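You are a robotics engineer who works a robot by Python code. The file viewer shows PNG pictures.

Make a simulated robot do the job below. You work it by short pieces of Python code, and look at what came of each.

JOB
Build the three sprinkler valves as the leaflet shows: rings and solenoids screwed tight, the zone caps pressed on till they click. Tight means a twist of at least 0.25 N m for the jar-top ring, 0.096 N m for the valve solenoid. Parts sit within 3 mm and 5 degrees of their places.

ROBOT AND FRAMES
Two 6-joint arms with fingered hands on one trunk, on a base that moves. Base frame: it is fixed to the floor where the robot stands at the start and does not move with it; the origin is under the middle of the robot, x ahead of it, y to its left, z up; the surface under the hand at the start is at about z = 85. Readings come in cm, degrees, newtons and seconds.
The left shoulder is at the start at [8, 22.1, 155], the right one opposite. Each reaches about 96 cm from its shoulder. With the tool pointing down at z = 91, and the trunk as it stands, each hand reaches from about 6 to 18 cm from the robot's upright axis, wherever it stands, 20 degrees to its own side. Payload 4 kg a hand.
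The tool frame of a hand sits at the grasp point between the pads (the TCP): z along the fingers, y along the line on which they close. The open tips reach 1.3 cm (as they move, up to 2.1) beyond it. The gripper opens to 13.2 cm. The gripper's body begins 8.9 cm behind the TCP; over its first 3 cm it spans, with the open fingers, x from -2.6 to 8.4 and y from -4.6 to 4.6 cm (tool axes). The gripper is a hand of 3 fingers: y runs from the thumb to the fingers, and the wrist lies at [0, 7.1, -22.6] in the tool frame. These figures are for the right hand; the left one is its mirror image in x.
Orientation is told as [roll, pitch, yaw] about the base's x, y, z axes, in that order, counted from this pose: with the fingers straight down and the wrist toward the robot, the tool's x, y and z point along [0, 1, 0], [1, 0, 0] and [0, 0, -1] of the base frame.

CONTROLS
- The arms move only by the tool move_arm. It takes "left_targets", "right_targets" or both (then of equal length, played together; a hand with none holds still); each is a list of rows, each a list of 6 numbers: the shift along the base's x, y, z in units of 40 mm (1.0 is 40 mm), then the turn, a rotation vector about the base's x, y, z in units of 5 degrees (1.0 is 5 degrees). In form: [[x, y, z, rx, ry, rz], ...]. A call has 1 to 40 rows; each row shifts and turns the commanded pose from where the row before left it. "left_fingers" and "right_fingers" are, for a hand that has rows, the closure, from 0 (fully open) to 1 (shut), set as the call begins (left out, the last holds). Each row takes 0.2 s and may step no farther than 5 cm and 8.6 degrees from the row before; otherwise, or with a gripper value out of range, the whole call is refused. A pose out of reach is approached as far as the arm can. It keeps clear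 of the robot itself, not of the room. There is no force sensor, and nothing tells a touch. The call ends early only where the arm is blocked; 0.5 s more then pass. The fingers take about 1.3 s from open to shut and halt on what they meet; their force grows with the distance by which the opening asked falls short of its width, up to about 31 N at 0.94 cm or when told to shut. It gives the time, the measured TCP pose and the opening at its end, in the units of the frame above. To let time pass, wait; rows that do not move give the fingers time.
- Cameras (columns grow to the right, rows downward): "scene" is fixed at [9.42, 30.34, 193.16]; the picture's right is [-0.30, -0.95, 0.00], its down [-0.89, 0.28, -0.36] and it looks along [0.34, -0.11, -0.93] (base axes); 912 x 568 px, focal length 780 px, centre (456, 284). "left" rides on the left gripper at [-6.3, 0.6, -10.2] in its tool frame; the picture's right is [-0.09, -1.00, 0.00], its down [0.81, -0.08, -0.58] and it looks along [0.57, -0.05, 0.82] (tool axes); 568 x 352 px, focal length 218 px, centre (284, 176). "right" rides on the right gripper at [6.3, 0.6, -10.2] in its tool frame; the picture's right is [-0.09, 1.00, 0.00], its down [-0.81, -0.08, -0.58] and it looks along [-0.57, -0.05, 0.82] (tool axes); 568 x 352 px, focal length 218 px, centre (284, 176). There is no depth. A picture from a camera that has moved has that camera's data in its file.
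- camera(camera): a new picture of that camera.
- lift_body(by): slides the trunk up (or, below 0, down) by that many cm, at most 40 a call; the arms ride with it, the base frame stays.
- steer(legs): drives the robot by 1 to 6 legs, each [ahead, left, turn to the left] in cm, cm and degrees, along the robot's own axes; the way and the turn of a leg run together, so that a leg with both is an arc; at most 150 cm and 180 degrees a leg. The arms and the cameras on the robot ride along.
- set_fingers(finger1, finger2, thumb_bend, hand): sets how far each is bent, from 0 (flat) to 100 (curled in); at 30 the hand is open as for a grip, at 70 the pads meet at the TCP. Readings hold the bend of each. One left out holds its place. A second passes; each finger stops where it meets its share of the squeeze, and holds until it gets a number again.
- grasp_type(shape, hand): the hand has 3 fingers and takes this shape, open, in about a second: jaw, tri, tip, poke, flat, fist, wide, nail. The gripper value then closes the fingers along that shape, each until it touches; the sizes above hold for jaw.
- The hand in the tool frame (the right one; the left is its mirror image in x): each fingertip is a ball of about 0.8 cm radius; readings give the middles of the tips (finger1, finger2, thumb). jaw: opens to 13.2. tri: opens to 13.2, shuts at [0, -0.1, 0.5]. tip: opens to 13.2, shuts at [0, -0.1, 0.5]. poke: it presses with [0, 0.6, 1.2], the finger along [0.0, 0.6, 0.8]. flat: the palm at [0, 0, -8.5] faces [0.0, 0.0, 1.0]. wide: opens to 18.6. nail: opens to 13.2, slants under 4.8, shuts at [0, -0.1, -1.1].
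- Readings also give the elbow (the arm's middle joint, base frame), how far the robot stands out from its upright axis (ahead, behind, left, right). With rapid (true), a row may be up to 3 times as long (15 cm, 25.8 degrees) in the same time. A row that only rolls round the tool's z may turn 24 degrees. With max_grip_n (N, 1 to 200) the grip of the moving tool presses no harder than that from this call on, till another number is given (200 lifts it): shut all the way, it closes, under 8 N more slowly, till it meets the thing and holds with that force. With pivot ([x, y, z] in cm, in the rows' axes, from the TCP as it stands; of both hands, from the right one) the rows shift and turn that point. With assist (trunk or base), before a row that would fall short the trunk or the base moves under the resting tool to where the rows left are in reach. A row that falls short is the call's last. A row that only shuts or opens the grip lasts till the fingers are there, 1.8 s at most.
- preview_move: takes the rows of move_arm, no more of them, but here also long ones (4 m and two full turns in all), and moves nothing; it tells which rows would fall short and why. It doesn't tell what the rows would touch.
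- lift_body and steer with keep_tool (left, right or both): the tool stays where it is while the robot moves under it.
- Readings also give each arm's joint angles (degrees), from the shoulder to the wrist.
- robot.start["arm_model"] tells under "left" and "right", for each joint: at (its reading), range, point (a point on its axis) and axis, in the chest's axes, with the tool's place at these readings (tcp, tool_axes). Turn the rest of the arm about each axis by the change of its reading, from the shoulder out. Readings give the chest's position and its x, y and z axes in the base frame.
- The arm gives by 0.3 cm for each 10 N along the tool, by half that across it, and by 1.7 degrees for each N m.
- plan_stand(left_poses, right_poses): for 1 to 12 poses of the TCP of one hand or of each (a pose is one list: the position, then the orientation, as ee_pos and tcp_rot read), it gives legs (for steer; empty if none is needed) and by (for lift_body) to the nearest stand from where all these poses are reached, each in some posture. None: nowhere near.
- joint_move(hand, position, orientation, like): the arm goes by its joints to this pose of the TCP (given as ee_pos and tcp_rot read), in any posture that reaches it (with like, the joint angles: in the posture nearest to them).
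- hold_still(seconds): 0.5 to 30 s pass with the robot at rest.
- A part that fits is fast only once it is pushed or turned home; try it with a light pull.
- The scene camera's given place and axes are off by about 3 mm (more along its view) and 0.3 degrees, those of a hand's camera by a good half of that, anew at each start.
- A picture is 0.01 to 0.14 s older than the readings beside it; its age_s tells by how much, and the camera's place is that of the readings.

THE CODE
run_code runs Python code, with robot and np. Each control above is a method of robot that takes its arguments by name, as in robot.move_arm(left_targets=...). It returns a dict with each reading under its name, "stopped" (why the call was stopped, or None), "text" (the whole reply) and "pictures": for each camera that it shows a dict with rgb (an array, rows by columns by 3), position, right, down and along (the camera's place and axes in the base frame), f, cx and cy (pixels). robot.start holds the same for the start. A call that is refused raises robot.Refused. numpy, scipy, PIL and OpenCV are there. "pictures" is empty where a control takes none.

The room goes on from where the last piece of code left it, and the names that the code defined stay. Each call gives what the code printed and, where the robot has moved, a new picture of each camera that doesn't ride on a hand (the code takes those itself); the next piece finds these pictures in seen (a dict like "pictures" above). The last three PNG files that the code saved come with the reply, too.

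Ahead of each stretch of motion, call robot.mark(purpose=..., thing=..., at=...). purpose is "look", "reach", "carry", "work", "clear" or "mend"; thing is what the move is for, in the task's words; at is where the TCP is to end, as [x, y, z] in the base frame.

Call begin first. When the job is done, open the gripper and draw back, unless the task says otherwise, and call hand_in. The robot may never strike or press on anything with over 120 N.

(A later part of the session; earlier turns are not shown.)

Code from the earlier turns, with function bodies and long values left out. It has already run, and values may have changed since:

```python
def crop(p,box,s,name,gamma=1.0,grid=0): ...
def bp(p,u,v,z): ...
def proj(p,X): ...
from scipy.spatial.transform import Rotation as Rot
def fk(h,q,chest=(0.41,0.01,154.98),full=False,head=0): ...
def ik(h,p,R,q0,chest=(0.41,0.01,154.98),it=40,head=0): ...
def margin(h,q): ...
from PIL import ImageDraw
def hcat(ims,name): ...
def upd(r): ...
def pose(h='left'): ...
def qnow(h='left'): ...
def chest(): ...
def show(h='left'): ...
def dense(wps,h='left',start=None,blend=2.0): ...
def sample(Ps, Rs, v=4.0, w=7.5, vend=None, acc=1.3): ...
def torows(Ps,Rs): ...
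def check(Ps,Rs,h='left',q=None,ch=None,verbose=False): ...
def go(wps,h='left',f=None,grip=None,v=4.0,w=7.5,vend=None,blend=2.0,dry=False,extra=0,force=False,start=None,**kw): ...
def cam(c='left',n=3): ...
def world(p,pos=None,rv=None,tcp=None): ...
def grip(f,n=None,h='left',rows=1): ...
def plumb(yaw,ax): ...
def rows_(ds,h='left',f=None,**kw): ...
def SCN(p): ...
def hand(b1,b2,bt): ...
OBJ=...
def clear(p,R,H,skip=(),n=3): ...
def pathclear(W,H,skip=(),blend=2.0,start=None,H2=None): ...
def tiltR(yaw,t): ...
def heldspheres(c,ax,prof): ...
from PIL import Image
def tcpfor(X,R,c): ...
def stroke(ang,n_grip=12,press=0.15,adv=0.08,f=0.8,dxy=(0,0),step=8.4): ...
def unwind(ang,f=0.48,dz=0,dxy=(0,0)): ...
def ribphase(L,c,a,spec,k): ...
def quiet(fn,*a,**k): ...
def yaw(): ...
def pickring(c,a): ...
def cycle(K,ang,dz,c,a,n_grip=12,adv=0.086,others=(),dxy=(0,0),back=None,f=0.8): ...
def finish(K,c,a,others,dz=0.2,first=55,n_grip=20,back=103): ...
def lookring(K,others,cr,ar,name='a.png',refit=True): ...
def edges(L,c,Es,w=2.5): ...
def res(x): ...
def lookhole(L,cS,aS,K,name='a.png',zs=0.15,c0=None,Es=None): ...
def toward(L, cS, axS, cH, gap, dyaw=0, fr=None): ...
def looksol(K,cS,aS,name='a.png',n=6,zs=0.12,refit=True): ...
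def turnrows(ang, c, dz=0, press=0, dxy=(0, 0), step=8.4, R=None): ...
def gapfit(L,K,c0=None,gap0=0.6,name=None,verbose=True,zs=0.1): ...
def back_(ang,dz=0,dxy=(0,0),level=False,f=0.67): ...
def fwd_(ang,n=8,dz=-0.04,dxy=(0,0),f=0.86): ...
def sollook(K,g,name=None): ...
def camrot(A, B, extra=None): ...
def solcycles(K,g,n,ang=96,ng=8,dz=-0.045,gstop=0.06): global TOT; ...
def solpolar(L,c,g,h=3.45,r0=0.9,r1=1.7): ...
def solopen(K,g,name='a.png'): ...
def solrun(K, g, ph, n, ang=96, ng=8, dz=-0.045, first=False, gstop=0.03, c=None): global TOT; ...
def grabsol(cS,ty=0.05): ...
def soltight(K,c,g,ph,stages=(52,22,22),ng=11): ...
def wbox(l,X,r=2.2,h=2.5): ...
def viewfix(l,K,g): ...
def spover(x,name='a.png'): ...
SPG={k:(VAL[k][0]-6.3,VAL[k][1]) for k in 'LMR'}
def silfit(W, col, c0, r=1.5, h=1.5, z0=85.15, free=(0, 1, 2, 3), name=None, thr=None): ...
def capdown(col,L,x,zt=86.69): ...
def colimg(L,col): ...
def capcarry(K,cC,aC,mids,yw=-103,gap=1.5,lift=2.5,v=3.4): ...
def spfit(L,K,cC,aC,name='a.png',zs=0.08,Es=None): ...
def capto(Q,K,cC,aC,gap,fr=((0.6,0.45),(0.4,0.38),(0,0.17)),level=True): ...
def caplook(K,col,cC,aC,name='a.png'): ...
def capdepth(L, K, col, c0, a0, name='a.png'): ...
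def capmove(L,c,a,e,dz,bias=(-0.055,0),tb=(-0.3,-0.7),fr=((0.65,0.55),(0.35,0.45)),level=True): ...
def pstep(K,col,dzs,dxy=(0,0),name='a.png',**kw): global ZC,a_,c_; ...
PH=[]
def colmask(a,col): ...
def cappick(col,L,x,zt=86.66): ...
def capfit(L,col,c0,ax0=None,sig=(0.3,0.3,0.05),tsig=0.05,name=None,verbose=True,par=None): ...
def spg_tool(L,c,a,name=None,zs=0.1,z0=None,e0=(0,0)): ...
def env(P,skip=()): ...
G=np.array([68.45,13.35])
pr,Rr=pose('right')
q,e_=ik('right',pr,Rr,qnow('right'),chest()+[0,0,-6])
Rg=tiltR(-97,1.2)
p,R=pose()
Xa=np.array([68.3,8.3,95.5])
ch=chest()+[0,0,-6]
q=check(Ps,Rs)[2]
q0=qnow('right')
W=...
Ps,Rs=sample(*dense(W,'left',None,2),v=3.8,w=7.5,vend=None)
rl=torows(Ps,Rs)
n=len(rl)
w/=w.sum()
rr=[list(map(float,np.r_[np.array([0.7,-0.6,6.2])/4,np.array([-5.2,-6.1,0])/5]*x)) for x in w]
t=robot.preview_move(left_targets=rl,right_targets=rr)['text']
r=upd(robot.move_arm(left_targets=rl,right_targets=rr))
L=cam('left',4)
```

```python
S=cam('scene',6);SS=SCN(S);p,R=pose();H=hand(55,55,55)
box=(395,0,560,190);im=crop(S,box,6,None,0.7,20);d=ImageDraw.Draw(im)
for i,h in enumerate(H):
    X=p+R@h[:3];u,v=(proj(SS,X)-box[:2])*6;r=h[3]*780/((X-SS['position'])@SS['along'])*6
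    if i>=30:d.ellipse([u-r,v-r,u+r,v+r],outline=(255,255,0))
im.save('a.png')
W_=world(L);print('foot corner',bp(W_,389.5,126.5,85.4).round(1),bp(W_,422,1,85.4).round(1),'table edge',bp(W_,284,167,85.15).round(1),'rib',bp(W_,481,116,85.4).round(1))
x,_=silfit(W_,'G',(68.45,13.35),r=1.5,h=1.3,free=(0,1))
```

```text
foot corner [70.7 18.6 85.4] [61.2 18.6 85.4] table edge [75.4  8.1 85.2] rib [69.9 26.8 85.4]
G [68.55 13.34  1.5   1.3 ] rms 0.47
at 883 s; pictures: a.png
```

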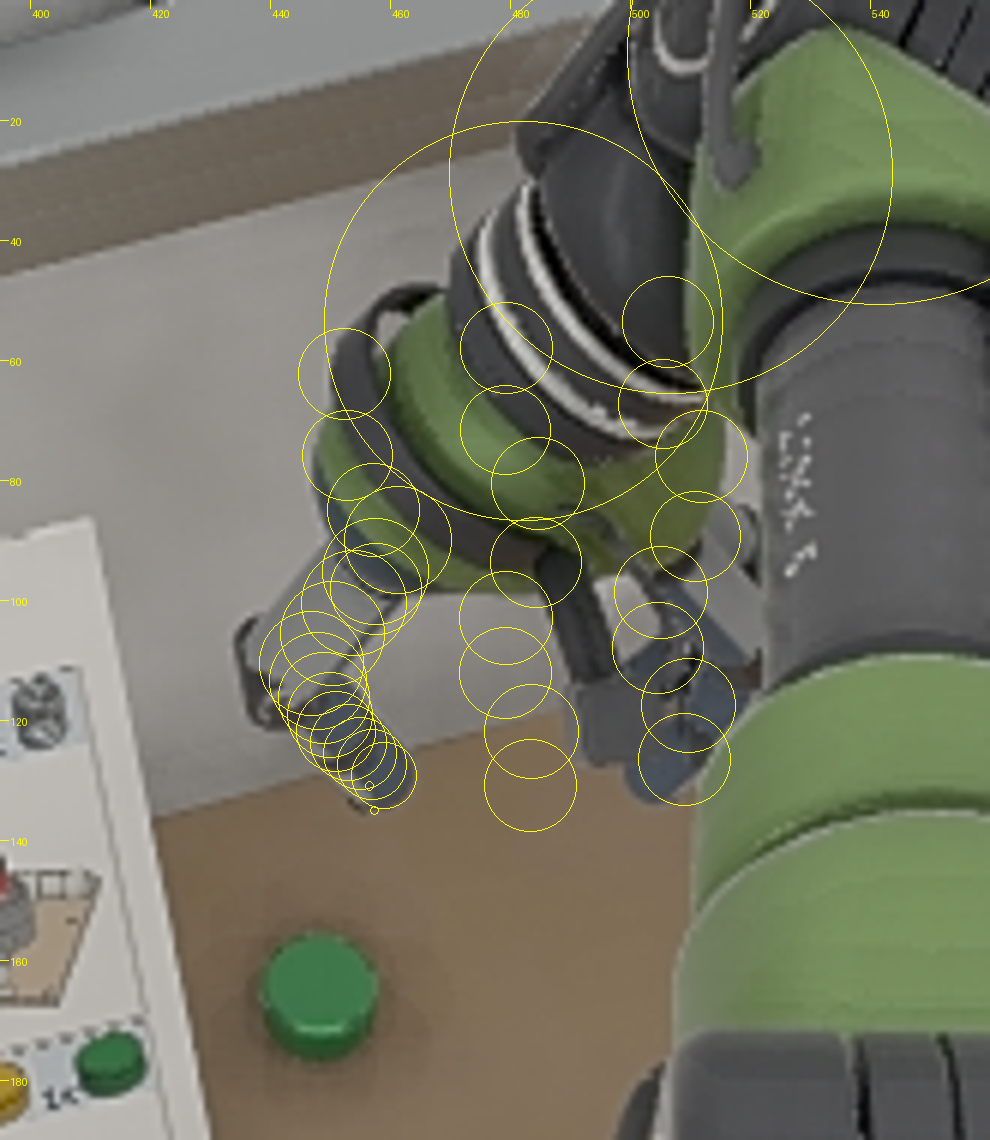

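```python
upd(robot.lift_body(by=-6.0));show()
p,R=pose();d=np.array([68.5,13.3,89.2])-p
rows_([d*[a,a,b] for a,b in [(0.14,0),(0.3,0.05),(0.3,0.2),(0.18,0.35),(0.08,0.4)]]);show()
L=cam('left',6);LG0=L
x,im=silfit(world(L),'G',(68.5,13.3),r=1.5,h=1.3,free=(0,1,2))
hcat([im,crop(L,(200,60,370,200),5,None,0.8,20)],'a.png')
```

```text
t 884.3 stop None pos [68.29, 8.24, 89.86] rot [-0.3, -1.0, -97.2] w 5.04 
  tips [[-1.17, 3.29, 0.52], [1.26, 3.3, 0.41], [-0.03, -3.34, 0.44]] bend [55.0, 55.0, 55.0] 
  q [-18.9, 45.8, 0.0, 35.6, -38.0, -90.7, -75.5] chest [0.35, -0.09, 145.04]
t 885.6 stop None pos [68.47, 13.36, 88.96] rot [-0.3, -1.0, -97.2] w 5.04 
  tips [[-1.17, 3.29, 0.52], [1.26, 3.3, 0.41], [-0.03, -3.34, 0.44]] bend [55.0, 55.0, 55.0] 
  q [-14.5, 42.1, 0.0, 41.1, -38.5, -89.4, -80.2] chest [0.33, -0.06, 145.04]
G [68.48 13.45  1.46  1.3 ] rms 0.28
at 886 s; pictures: scene, a.png
```

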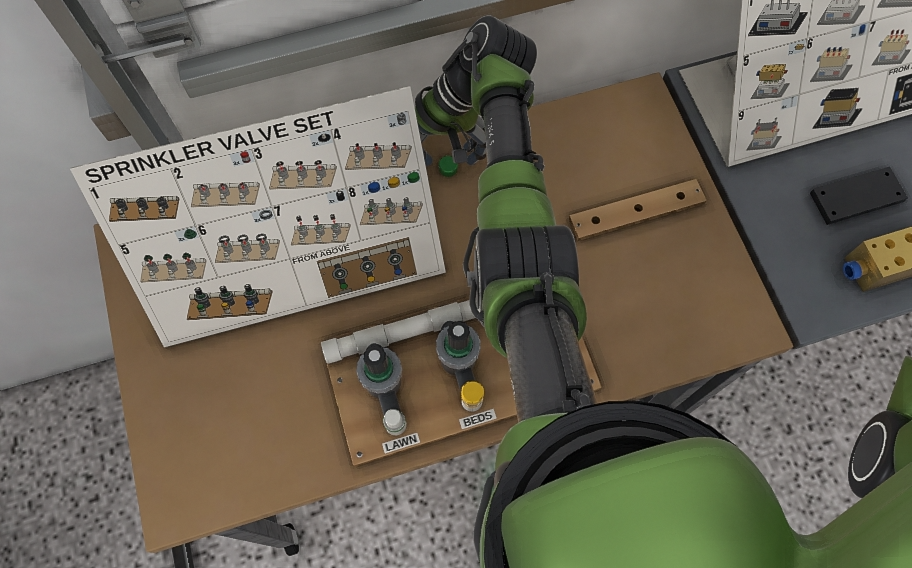

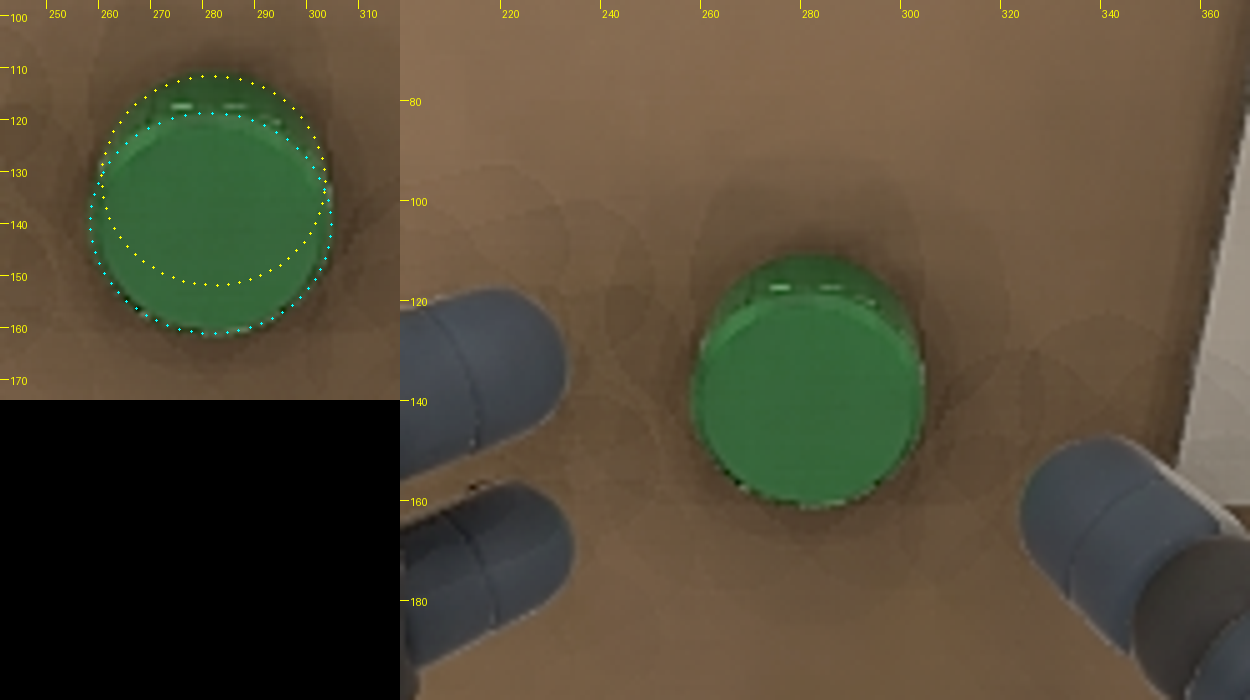

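```python
c,a,_=capfit(L,'G',[0.0,-0.15,3.9],sig=(0.3,0.3,0.15),tsig=0.003)
zt=L['tcp'][2]-(0.5*c[2]+0.5*(89.08-85.15)-1.5);print(zt)
x=(L['tcp']+L['R']@c)
L,cC,aC=cappick('G',L,x,zt=zt);LG2=L
cC,aC,im=capfit(L,'G',[0.0,0.08,1.38],ax0=[0,-0.05,1],sig=(0.3,0.3,0.2),tsig=0.08);im.save('b.png')
```

```text
cap base [ 0.09 -0.16  4.03] lean [ 0.3 -1. ] plumb would be [ 0.3 -1. ] n [41, 43, 27, 8, 6] rms 0.19
86.47953952458877
[ 0.08  0.2  -2.48] [-1.  -0.2  0. ]
t 886.8 stop None pos [68.56, 13.51, 86.66] rot [0.2, -1.8, -97.1] w 4.3 
  tips [[-1.21, 3.03, 0.49], [1.21, 2.99, 0.63], [0.01, -3.12, 0.46]] bend [57.0, 56.0, 57.0] 
  q [-13.9, 43.5, 0.0, 34.3, -38.0, -84.3, -77.0] chest [0.32, -0.07, 145.04]
cap base [0.01 0.17 1.54] lean [-0.3 -1.8] plumb would be [-0.2 -1.8] n [41, 43, 28, 16, 15] rms 0.24
t 887.9 stop None pos [68.56, 13.52, 86.64] rot [0.2, -1.9, -97.2] w 2.33 
  tips [[-1.21, 1.89, 0.46], [1.2, 1.99, 0.49], [-0.09, -1.95, 0.25]] bend [64.0, 64.0, 63.0] 
  q [-13.9, 43.5, 0.0, 34.3, -38.0, -84.3, -77.0] chest [0.33, -0.06, 145.04]
cap base [-0.05  0.06  1.35] lean [-1.5 -2.5] plumb would be [-0.2 -1.9] n [34, 32, 28, 18, 16] rms 0.2
cap base [-0.07  0.06  1.32] lean [-1.7 -2.4] plumb would be [-0.2 -1.9] n [34, 32, 28, 18, 16] rms 0.2
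at 888 s; pictures: scene, a.png, b.png
```

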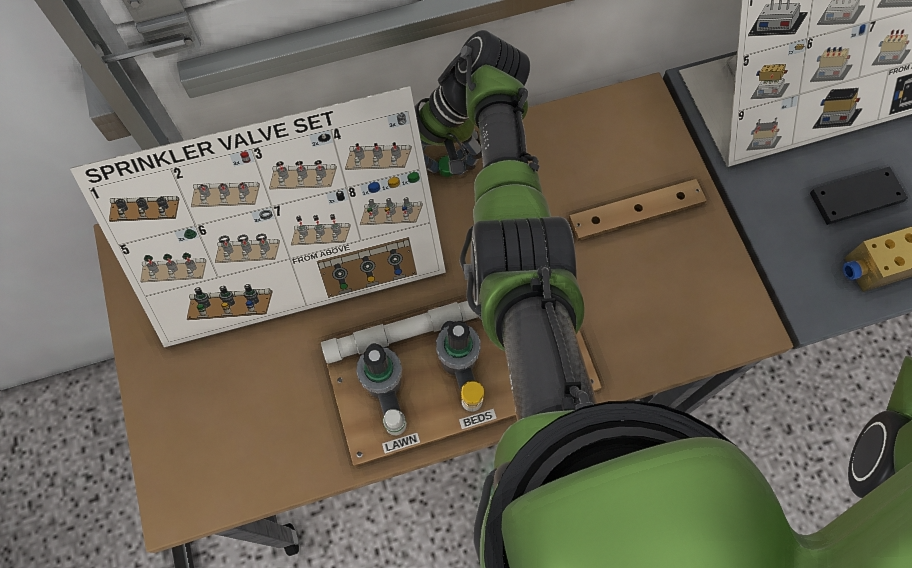

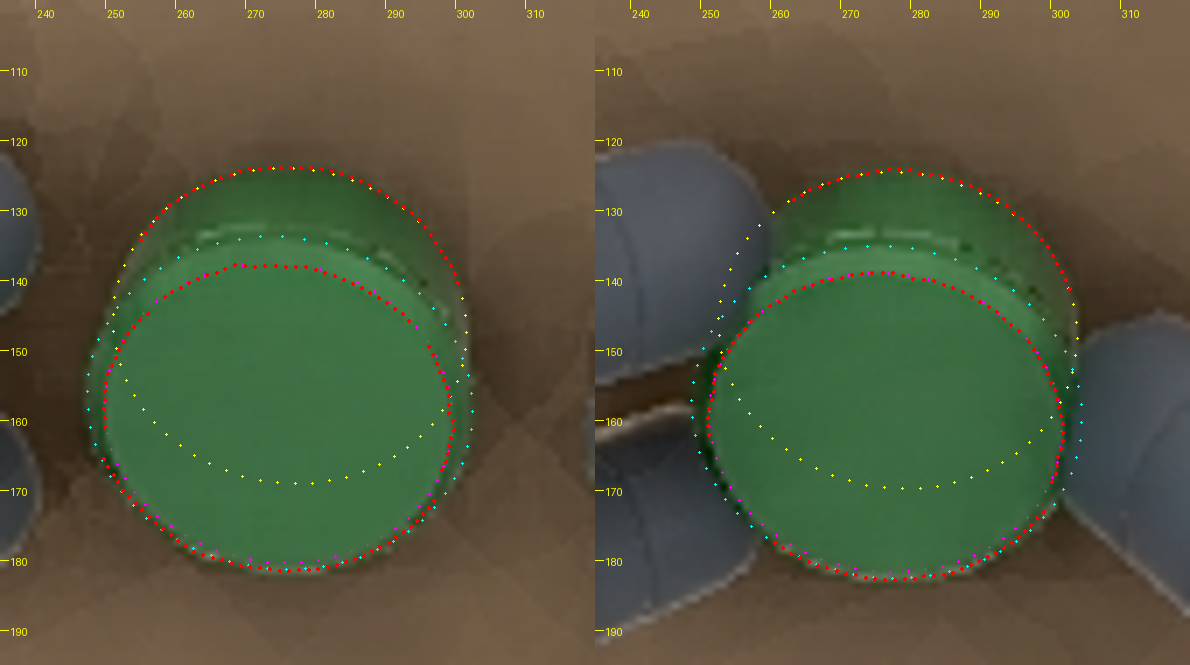

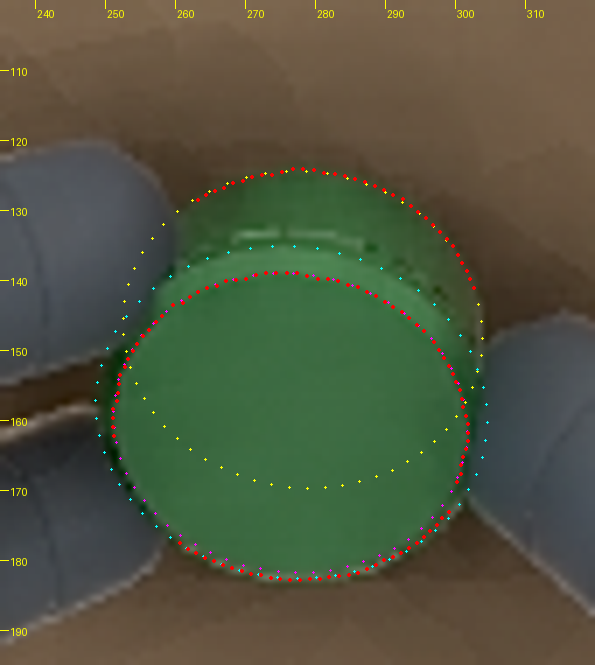

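```python
OBJ.pop('capG',None)
axC=np.array([np.tan(np.radians(-1.0)),np.tan(np.radians(-2.2)),1])
p,R=pose();H=np.vstack([hand(63,63,63),heldspheres(cC,aC,[(0,1.45,1.5)])])
W1=[(p+[0,0,1.6],R),(np.array([66.5,9.5,89.3]),R),(np.array([59,7.5,89.6]),plumb(-100,axC))]
pathclear(W1[1:],H,start=W1[0],blend=1.5);go(W1,dry=True,blend=1.5,v=3.0)
Rf=plumb(-103,axC);Xf=tcpfor([*SPG['L'],92.65],Rf,cC)-[0.2,0.03,0]
st=(W1[-1][0]+[0,0,13.4],W1[-1][1])
W2=[(np.array([46,13,103]),plumb(-103,axC)),(np.array([32.8,28.8,102.6]),plumb(-103,axC)),(np.array([31.2,31.9,98.5]),Rf),(Xf,Rf)]
pathclear(W2[:-1],H,start=st,blend=2)
Ps,Rs=sample(*dense(W1,'left',None,1.5),v=3,w=7.5,vend=None);q=check(Ps,Rs)[2]
Ps,Rs=sample(*dense(W2,'left',st,2),v=3.6,w=7.5,vend=None);print(check(Ps,Rs,q=q,ch=chest()+[0,0,13.4]))
```

```text
closest ((1.29, 'table', 43), array([68.6, 13.5, 88.2]))
[68.47 13.34 87.79] [  0.2  -1.9 -97.2] [-14.  44.  36. -38. -86. -78.] 0.0
[67.54 11.52 88.77] [  0.2  -1.9 -97.2] [-16.  41.  42. -38. -90. -79.] 0.0
[65.85  9.44 89.3 ] [  0.26  -1.92 -97.41] [-18.  38.  48. -37. -94. -79.] 0.0
[63.27  8.64 89.43] [  0.54  -2.03 -98.41] [-20.  33.  58. -38. -97. -81.] 0.01
[61.2   8.09 89.51] [  0.76  -2.12 -99.19] [-21.  29.  65. -38. -99. -82.] 0.0
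[59.78  7.71 89.57] [  0.92  -2.17 -99.73] [ -22.   26.   69.  -38. -101.  -83.] 0.0
[59.   7.5 89.6] [   1.     -2.2  -100.02] [ -22.   25.   71.  -38. -102.  -83.] 0.0
check (np.float64(13.5), np.float64(0.01), array([ -22.,   25.,   71.,  -38., -102.,  -83.])) 7 rows
every row is in reach
left fingertips at the last pose, as now bent (base frame): [[57.6, 5.8, 89.1], [59.9, 5.4, 89.2], [59.4, 9.4, 89.2]]
closest ((1.73, 'vM', 28), array([ 36.6,  24.2, 102.7]))
(np.float64(9.2), np.float64(0.0), array([  11.,  -24.,  110.,  -36.,  -72., -107.]))
at 888 s; pictures: scene
```

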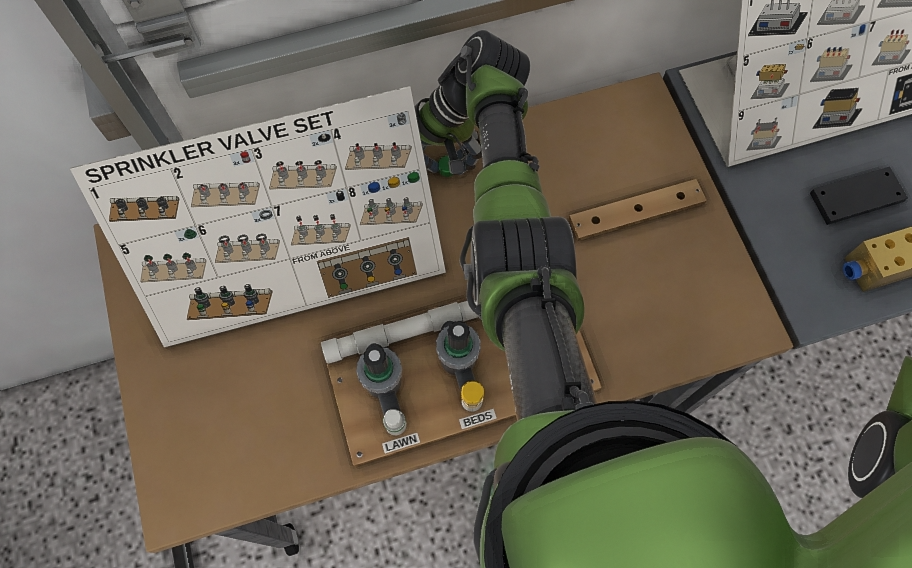

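```python
robot.mark(purpose='carry',thing='green cap to the LAWN spigot',at=Xf.round(1).tolist())
go(W1,blend=1.5,v=3.0);upd(robot.lift_body(by=13.3));show()
assert pose()[0][2]>102.3
go(W2,blend=2,v=3.6);show()
L=cam('left',8);LG3=L;c_,a_,im=capfit(L,'G',cC,ax0=aC,sig=(0.3,0.3,0.2),tsig=0.08);im.save('a.png')
Q,b=spfit(L,'L',c_,a_,'c.png');cs,e=spg_tool(L,c_,a_,'b.png',e0=-(Q['R'].T@np.r_[b[:2],0])[:2])
```

```text
t 892.1 stop None pos [59.18, 7.52, 103.05] rot [0.9, -2.2, -100.2] w 2.33 
  tips [[-1.21, 1.89, 0.46], [1.2, 1.99, 0.49], [-0.09, -1.95, 0.25]] bend [64.0, 64.0, 63.0] 
  q [-22.6, 24.7, 0.0, 71.8, -37.9, -101.9, -83.5] chest [0.27, -0.15, 158.25]
t 896.1 stop None pos [31.67, 32.31, 94.01] rot [1.0, -2.4, -102.9] w 2.17 
  tips [[-1.27, 1.78, 0.48], [1.19, 1.78, 0.56], [-0.03, -2.01, 0.43]] bend [64.0, 64.0, 63.0] 
  q [11.1, -23.9, 0.0, 110.7, -35.4, -72.3, -106.9] chest [0.03, 0.02, 158.28]
cap base [-0.06  0.02  1.36] lean [-1.9 -1.2] plumb would be [-1.  -2.4] n [32, 32, 23, 16, 16] rms 0.18
offset [ 0.26 -0.03 -0.18] rot [-0.13  0.18  0.09] n [23, 21, 7, 3, 11, 9, 6, 6, 60] rms px 0.53
cap base rel. spigot top [ 0.06 -0.08  0.9 ] tilt x,y [1.3 1.1]
spigot top [-0.08 -0.11  2.44] gap 1.08 axis minus mouth (tool xy) [ 0.01 -0.08]
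at 896 s; pictures: scene, a.png, c.png, b.png
```

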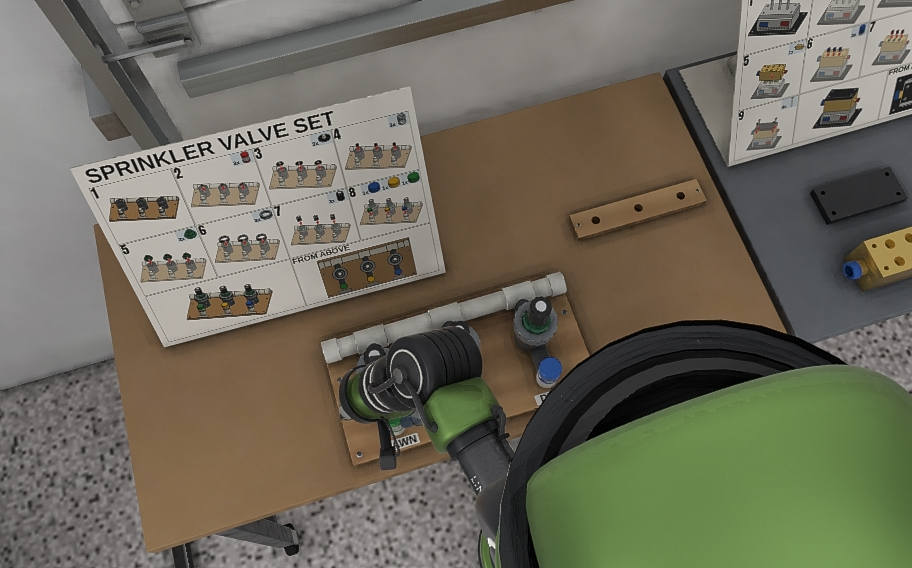

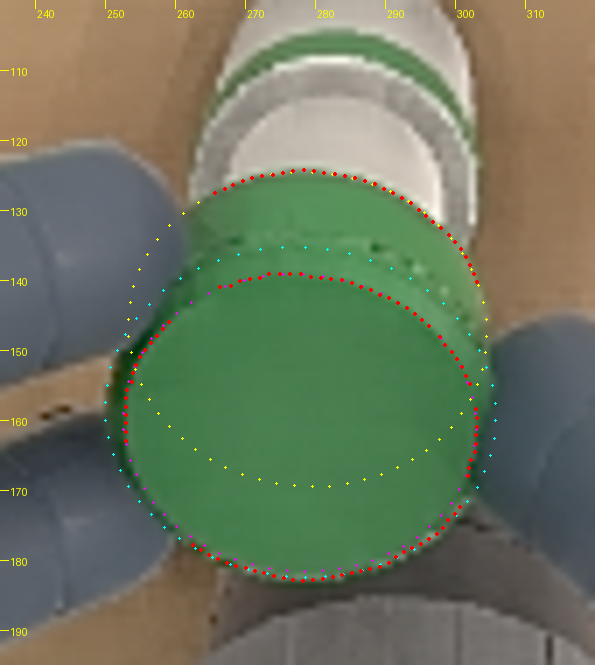

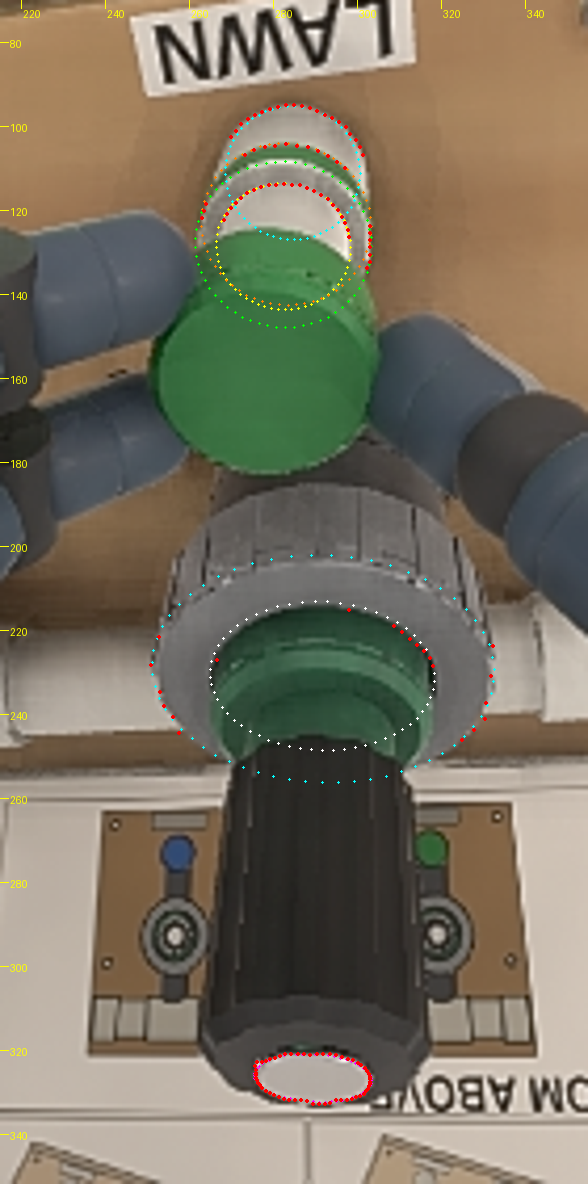

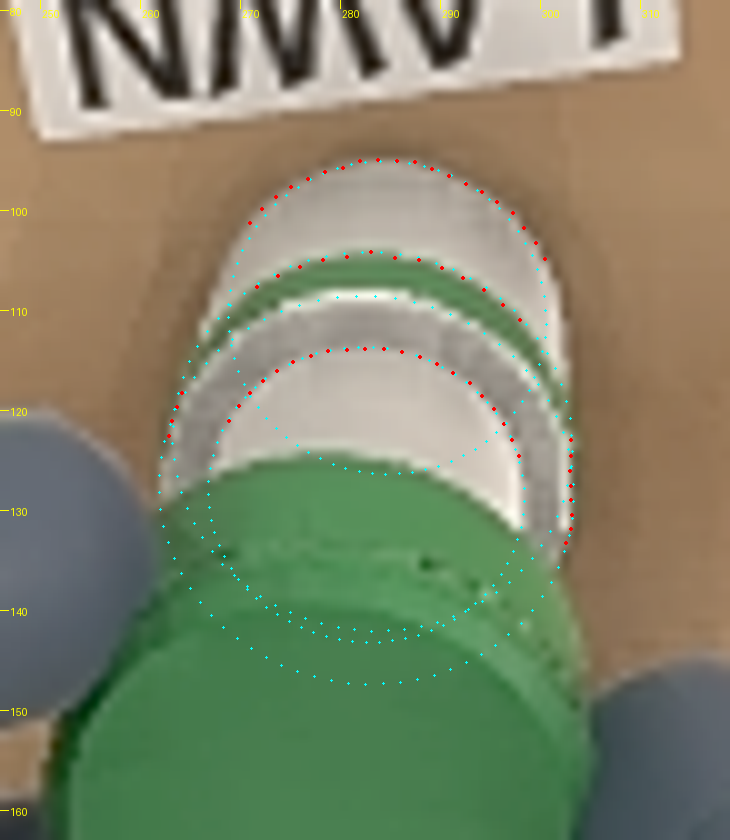

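```python
robot.mark(purpose='work',thing='press the green cap on',at=[31.7,32.35,91.6])
rows_(capmove(L,c_,a_,e,-0.72,bias=(-0.02,0),tb=(-0.4,-0.3)),f=0.95,max_grip_n=26);show()
L=cam('left',8);LG4=L;c_,a_,im=capfit(L,'G',c_,ax0=a_,sig=(0.3,0.3,0.2),tsig=0.08);cs,e=spg_tool(L,c_,a_,'b.png',z0=(2.4-0.72+L['tcp'][2]-91.55)/2,zs=0.06);Q,b=spfit(L,'L',c_,a_,None)
```

```text
move [ 0.02  0.04 -0.72] [ 1.4 -0.8  0. ]
t 896.9 stop None pos [31.77, 32.28, 93.28] rot [1.7, -0.9, -102.8] w 2.27 
  tips [[-1.27, 1.78, 0.48], [1.19, 1.78, 0.56], [0.01, -1.82, 0.34]] bend [64.0, 64.0, 63.0] 
  q [10.1, -24.2, 0.0, 109.5, -37.2, -70.8, -104.3] chest [0.02, 0.02, 158.28]
cap base [-0.1   0.07  1.28] lean [-2.5 -4.2] plumb would be [-1.7 -0.9] n [33, 28, 22, 17, 12] rms 0.19
spigot top [-0.19  0.02  1.71] gap 0.43 axis minus mouth (tool xy) [-0.08 -0.04]
offset [ 0.26  0.02 -0.06] rot [-0.07  0.29  0.05] n [22, 20, 6, 11, 3, 8, 8, 56] rms px 0.43
cap base rel. spigot top [ 0.12 -0.06  0.36] tilt x,y [ 0.4 -3.3]
at 897 s; pictures: scene, b.png
```

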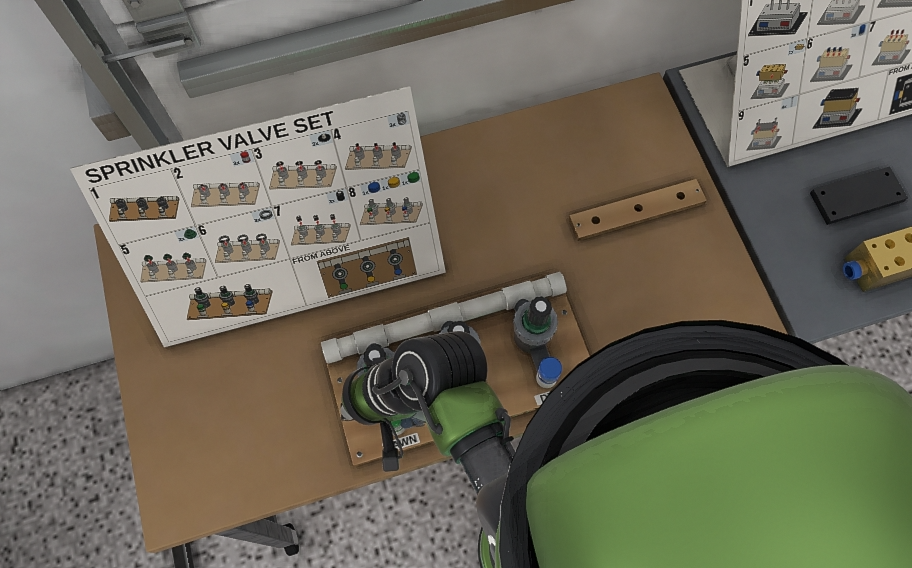

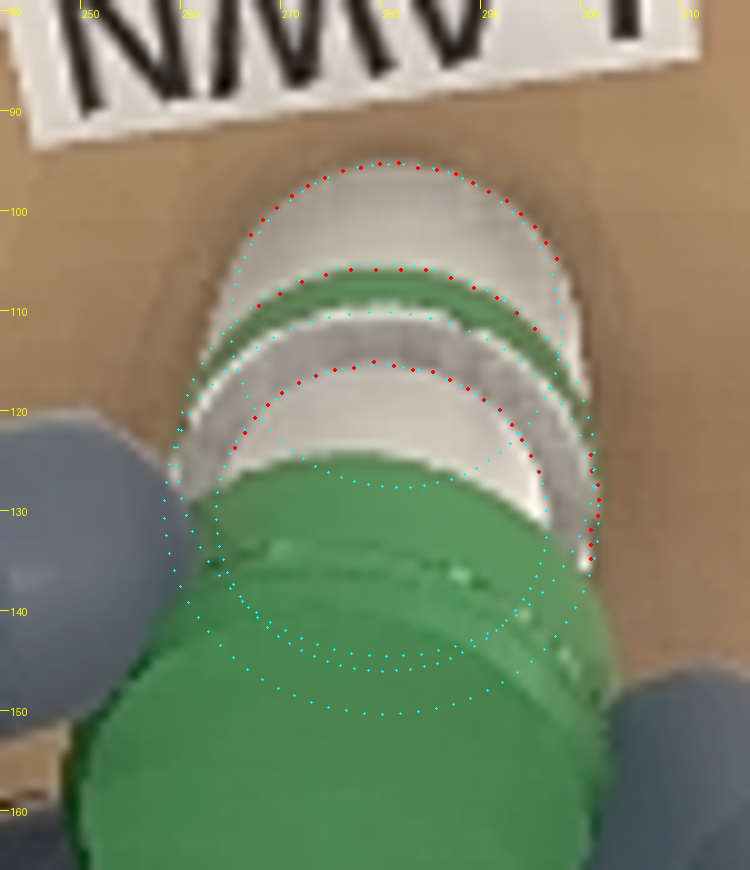

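```python
rows_(capmove(L,c_,a_,e,-0.15,bias=(-0.04,0),tb=(-0.4,-0.5)));show()
L=cam('left',8);LG5=L;c_,a_,im=capfit(L,'G',c_,ax0=a_,sig=(0.3,0.3,0.2),tsig=0.08);cs,e=spg_tool(L,c_,a_,'b.png',z0=(1.55*2+L['tcp'][2]-91.55)/3,zs=0.06);Q,b=spfit(L,'L',c_,a_,None)
```

```text
move [-0.03  0.12 -0.15] [-2.8  0.2 -0.1]
t 897.7 stop None pos [31.64, 32.56, 93.19] rot [2.0, -3.6, -102.9] w 2.27 
  tips [[-1.27, 1.78, 0.48], [1.19, 1.78, 0.56], [0.01, -1.82, 0.34]] bend [64.0, 64.0, 63.0] 
  q [13.2, -23.7, 0.0, 109.4, -33.7, -69.7, -107.9] chest [0.05, 0.02, 158.28]
cap base [-0.11  0.08  1.26] lean [-2.9 -3.6] plumb would be [-2.  -3.6] n [32, 29, 24, 17, 11] rms 0.16
spigot top [-0.15  0.13  1.58] gap 0.32 axis minus mouth (tool xy) [-0.02  0.07]
offset [ 0.33 -0.1  -0.22] rot [-0.07 -0.01  0.18] n [21, 20, 4, 1, 11, 8, 8, 7, 46] rms px 0.54
cap base rel. spigot top [0.09 0.05 0.17] tilt x,y [ 0.9 -0.1]
at 898 s; pictures: scene, b.png
```

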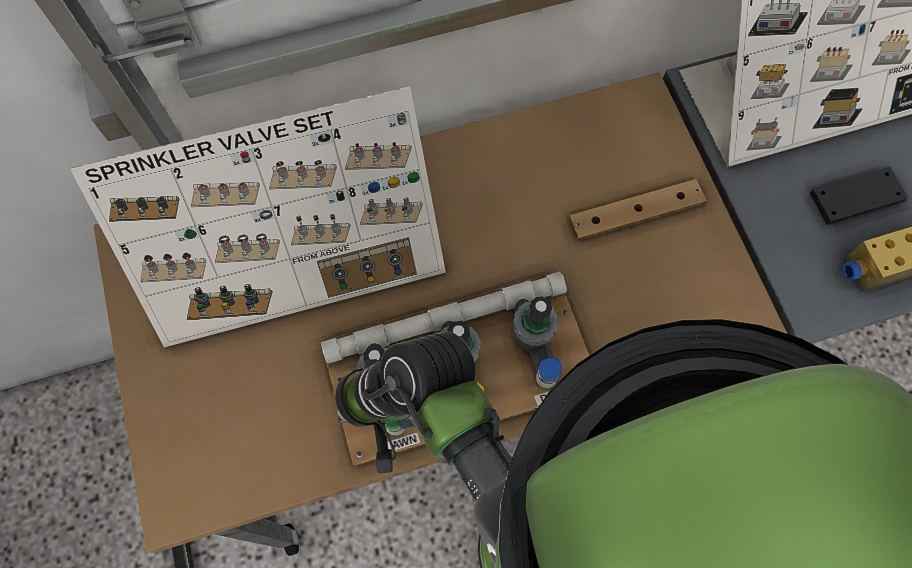

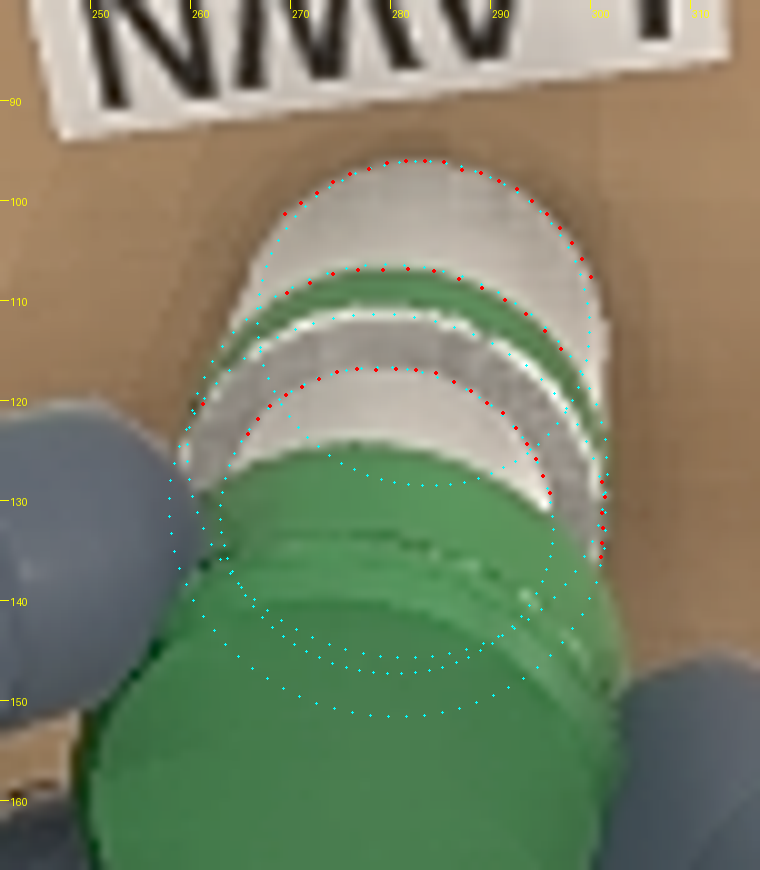

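```python
d=pose()[1]@np.array([0.01,0.055,0]);ZC=93.12
dp=pstep('L','G',[-0.15,-0.38,-0.32],d[:2])
dn=pose()[1].T@np.array([0,0,-1.])
if dp>0.3 and np.abs(np.degrees(a_[:2]-dn[:2])).max()<3.2:
    dp=pstep('L','G',[-0.25,-0.25])
    dp=pstep('L','G',[-0.3,-0.3])
```

```text
cmd 92.27 chest 0.17 rim depth 0.41 spigot top in tool [-0.1  0.1  0.8] | cap in hand [-0.1   0.08  1.23] off plumb [0. 0.] tcp z 92.37 rms 0.29
cmd 91.77 chest 0.17 rim depth 0.72 spigot top in tool [-0.08  0.11  0.47] | cap in hand [-0.11  0.07  1.2 ] off plumb [-0.5 -0.1] tcp z 91.97 rms 0.26
cmd 91.17 chest -0.14 rim depth 0.75 spigot top in tool [-0.09  0.13  0.35] | cap in hand [-0.12  0.09  1.11] off plumb [-0.7  0. ] tcp z 91.69 rms 0.26
at 900 s; pictures: scene, a.png
```

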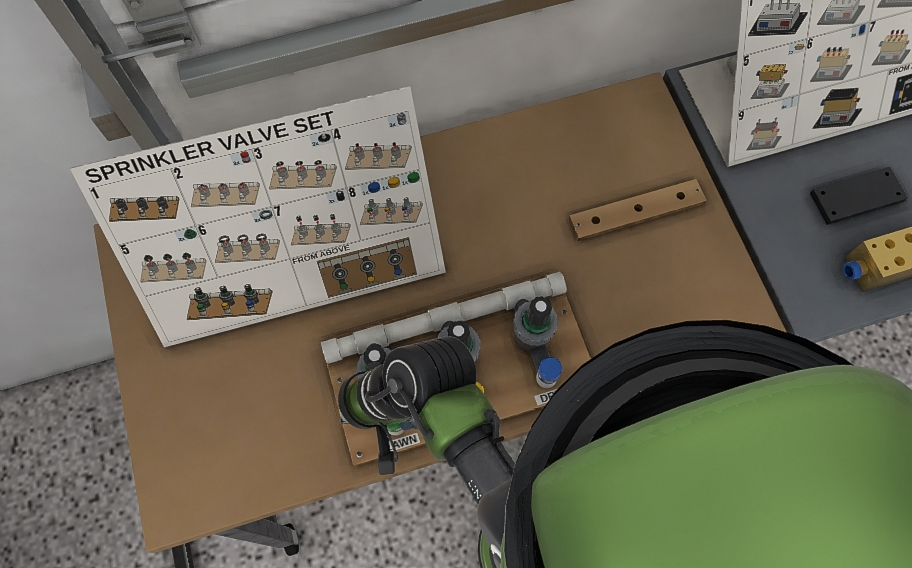

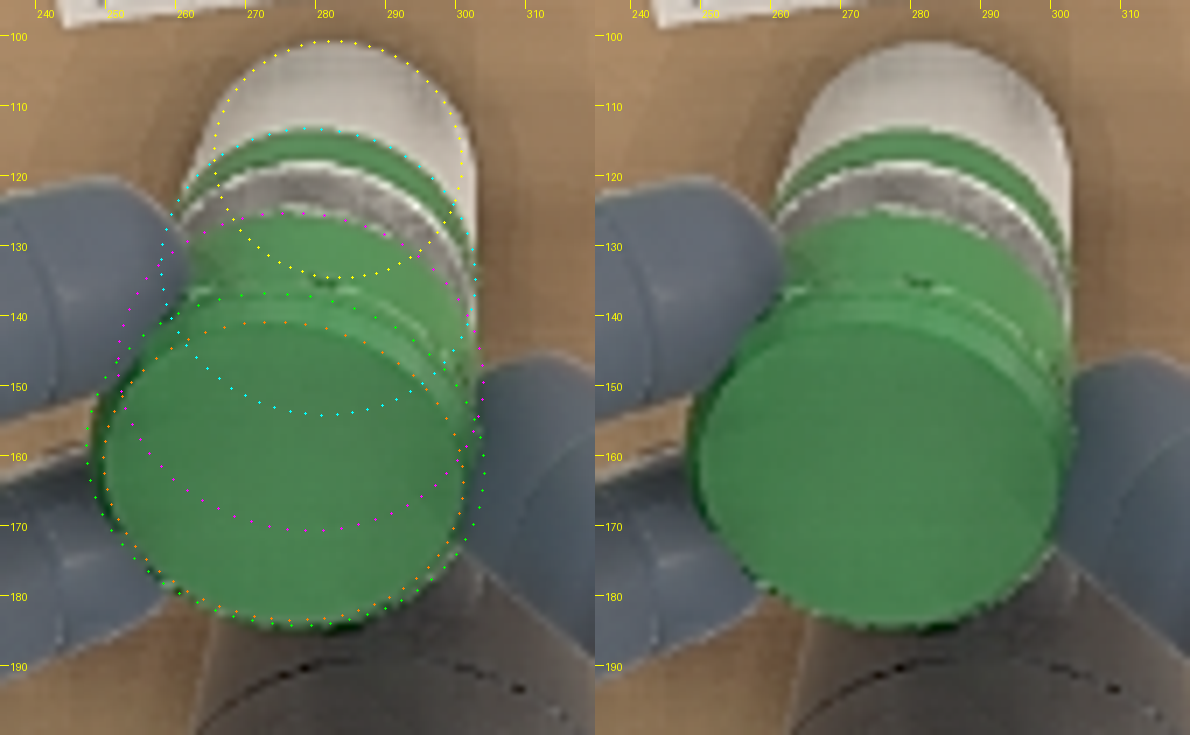

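```python
dp=pstep('L','G',[0.3,0.4,0.22])
```

```text
cmd 92.09 chest 0.2 rim depth 0.74 spigot top in tool [-0.08  0.12  0.47] | cap in hand [-0.1   0.08  1.24] off plumb [-0.7  0.1] tcp z 91.87 rms 0.28
at 901 s; pictures: scene, a.png
```

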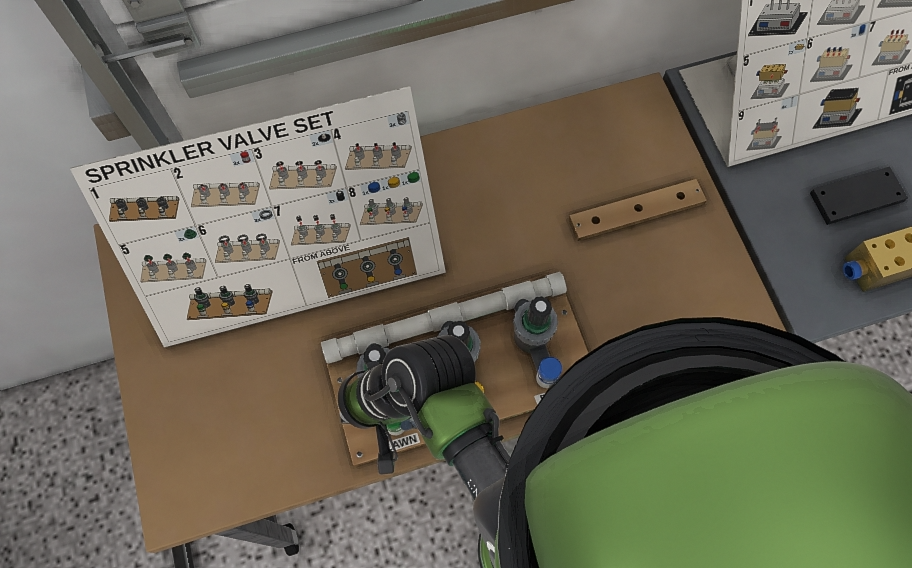

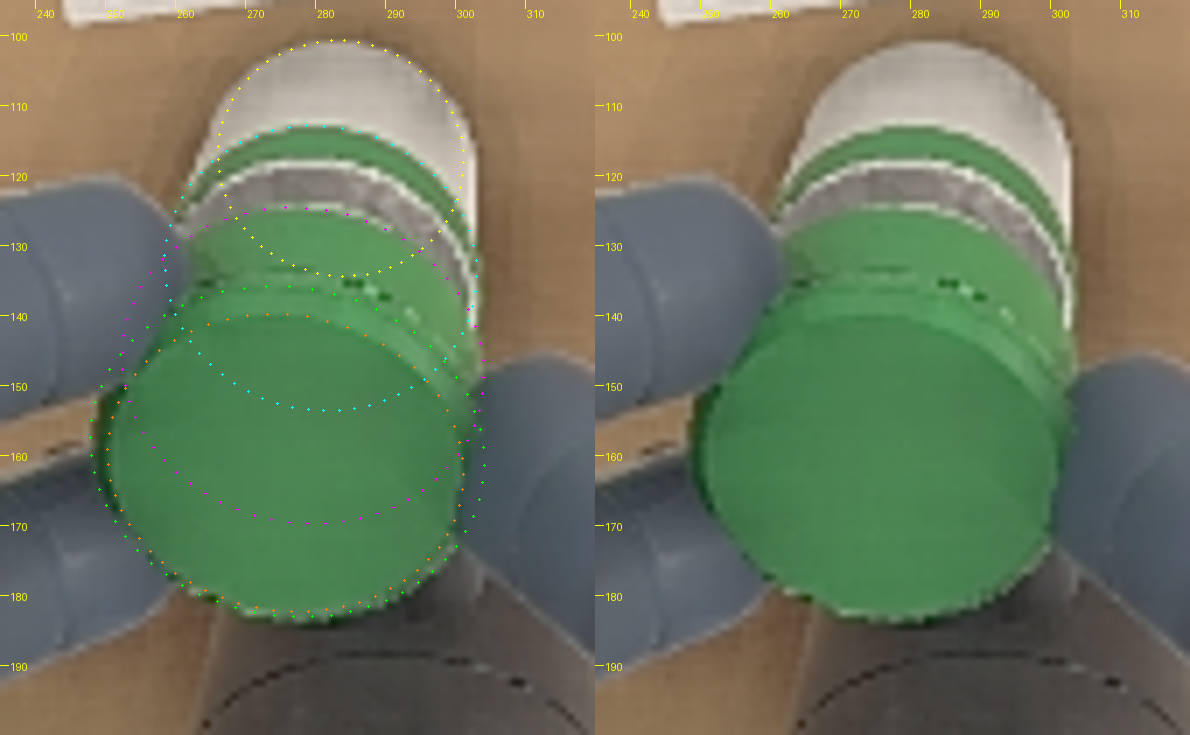

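```python
robot.mark(purpose='clear',thing='let go of the green cap',at=[31.6,32.4,92.3])
A=PH[-1][1];q0=qnow('left');grip(0.6);show()
B=cam('left',3);B=cam('left',6);print(camrot(A,B),qnow('left')-q0);capdepth(B,'L','G',c_+[0.05,0,0.15],a_,'a.png');LGB=B
Image.fromarray(B['rgb']).resize((1136,704),Image.BICUBIC).save('b.png')
```

```text
t 902.4 stop None pos [31.52, 32.35, 91.93] rot [2.0, -3.5, -102.9] w 5.16 
  tips [[-1.2, 3.38, 0.47], [1.28, 3.52, 0.51], [0.05, -3.48, 0.44]] bend [54.0, 54.0, 54.0] 
  q [13.2, -23.6, 0.0, 107.4, -34.1, -68.3, -106.8] chest [0.07, -0.03, 158.31]
(array([ 0.08,  0.32, -0.05]), array([-0.07, -0.01, -0.05]), 235, np.float64(0.24)) [ 0.1 -0.2  0.3  0.  -0.1 -0.2]
rim depth 0.73 spigot top in tool [0.08 0.11 0.72] | cap in hand [0.05 0.06 1.46] off plumb [-0.7 -0.5] tcp z 91.93 rms 0.24
at 902 s; pictures: scene, a.png, b.png
```

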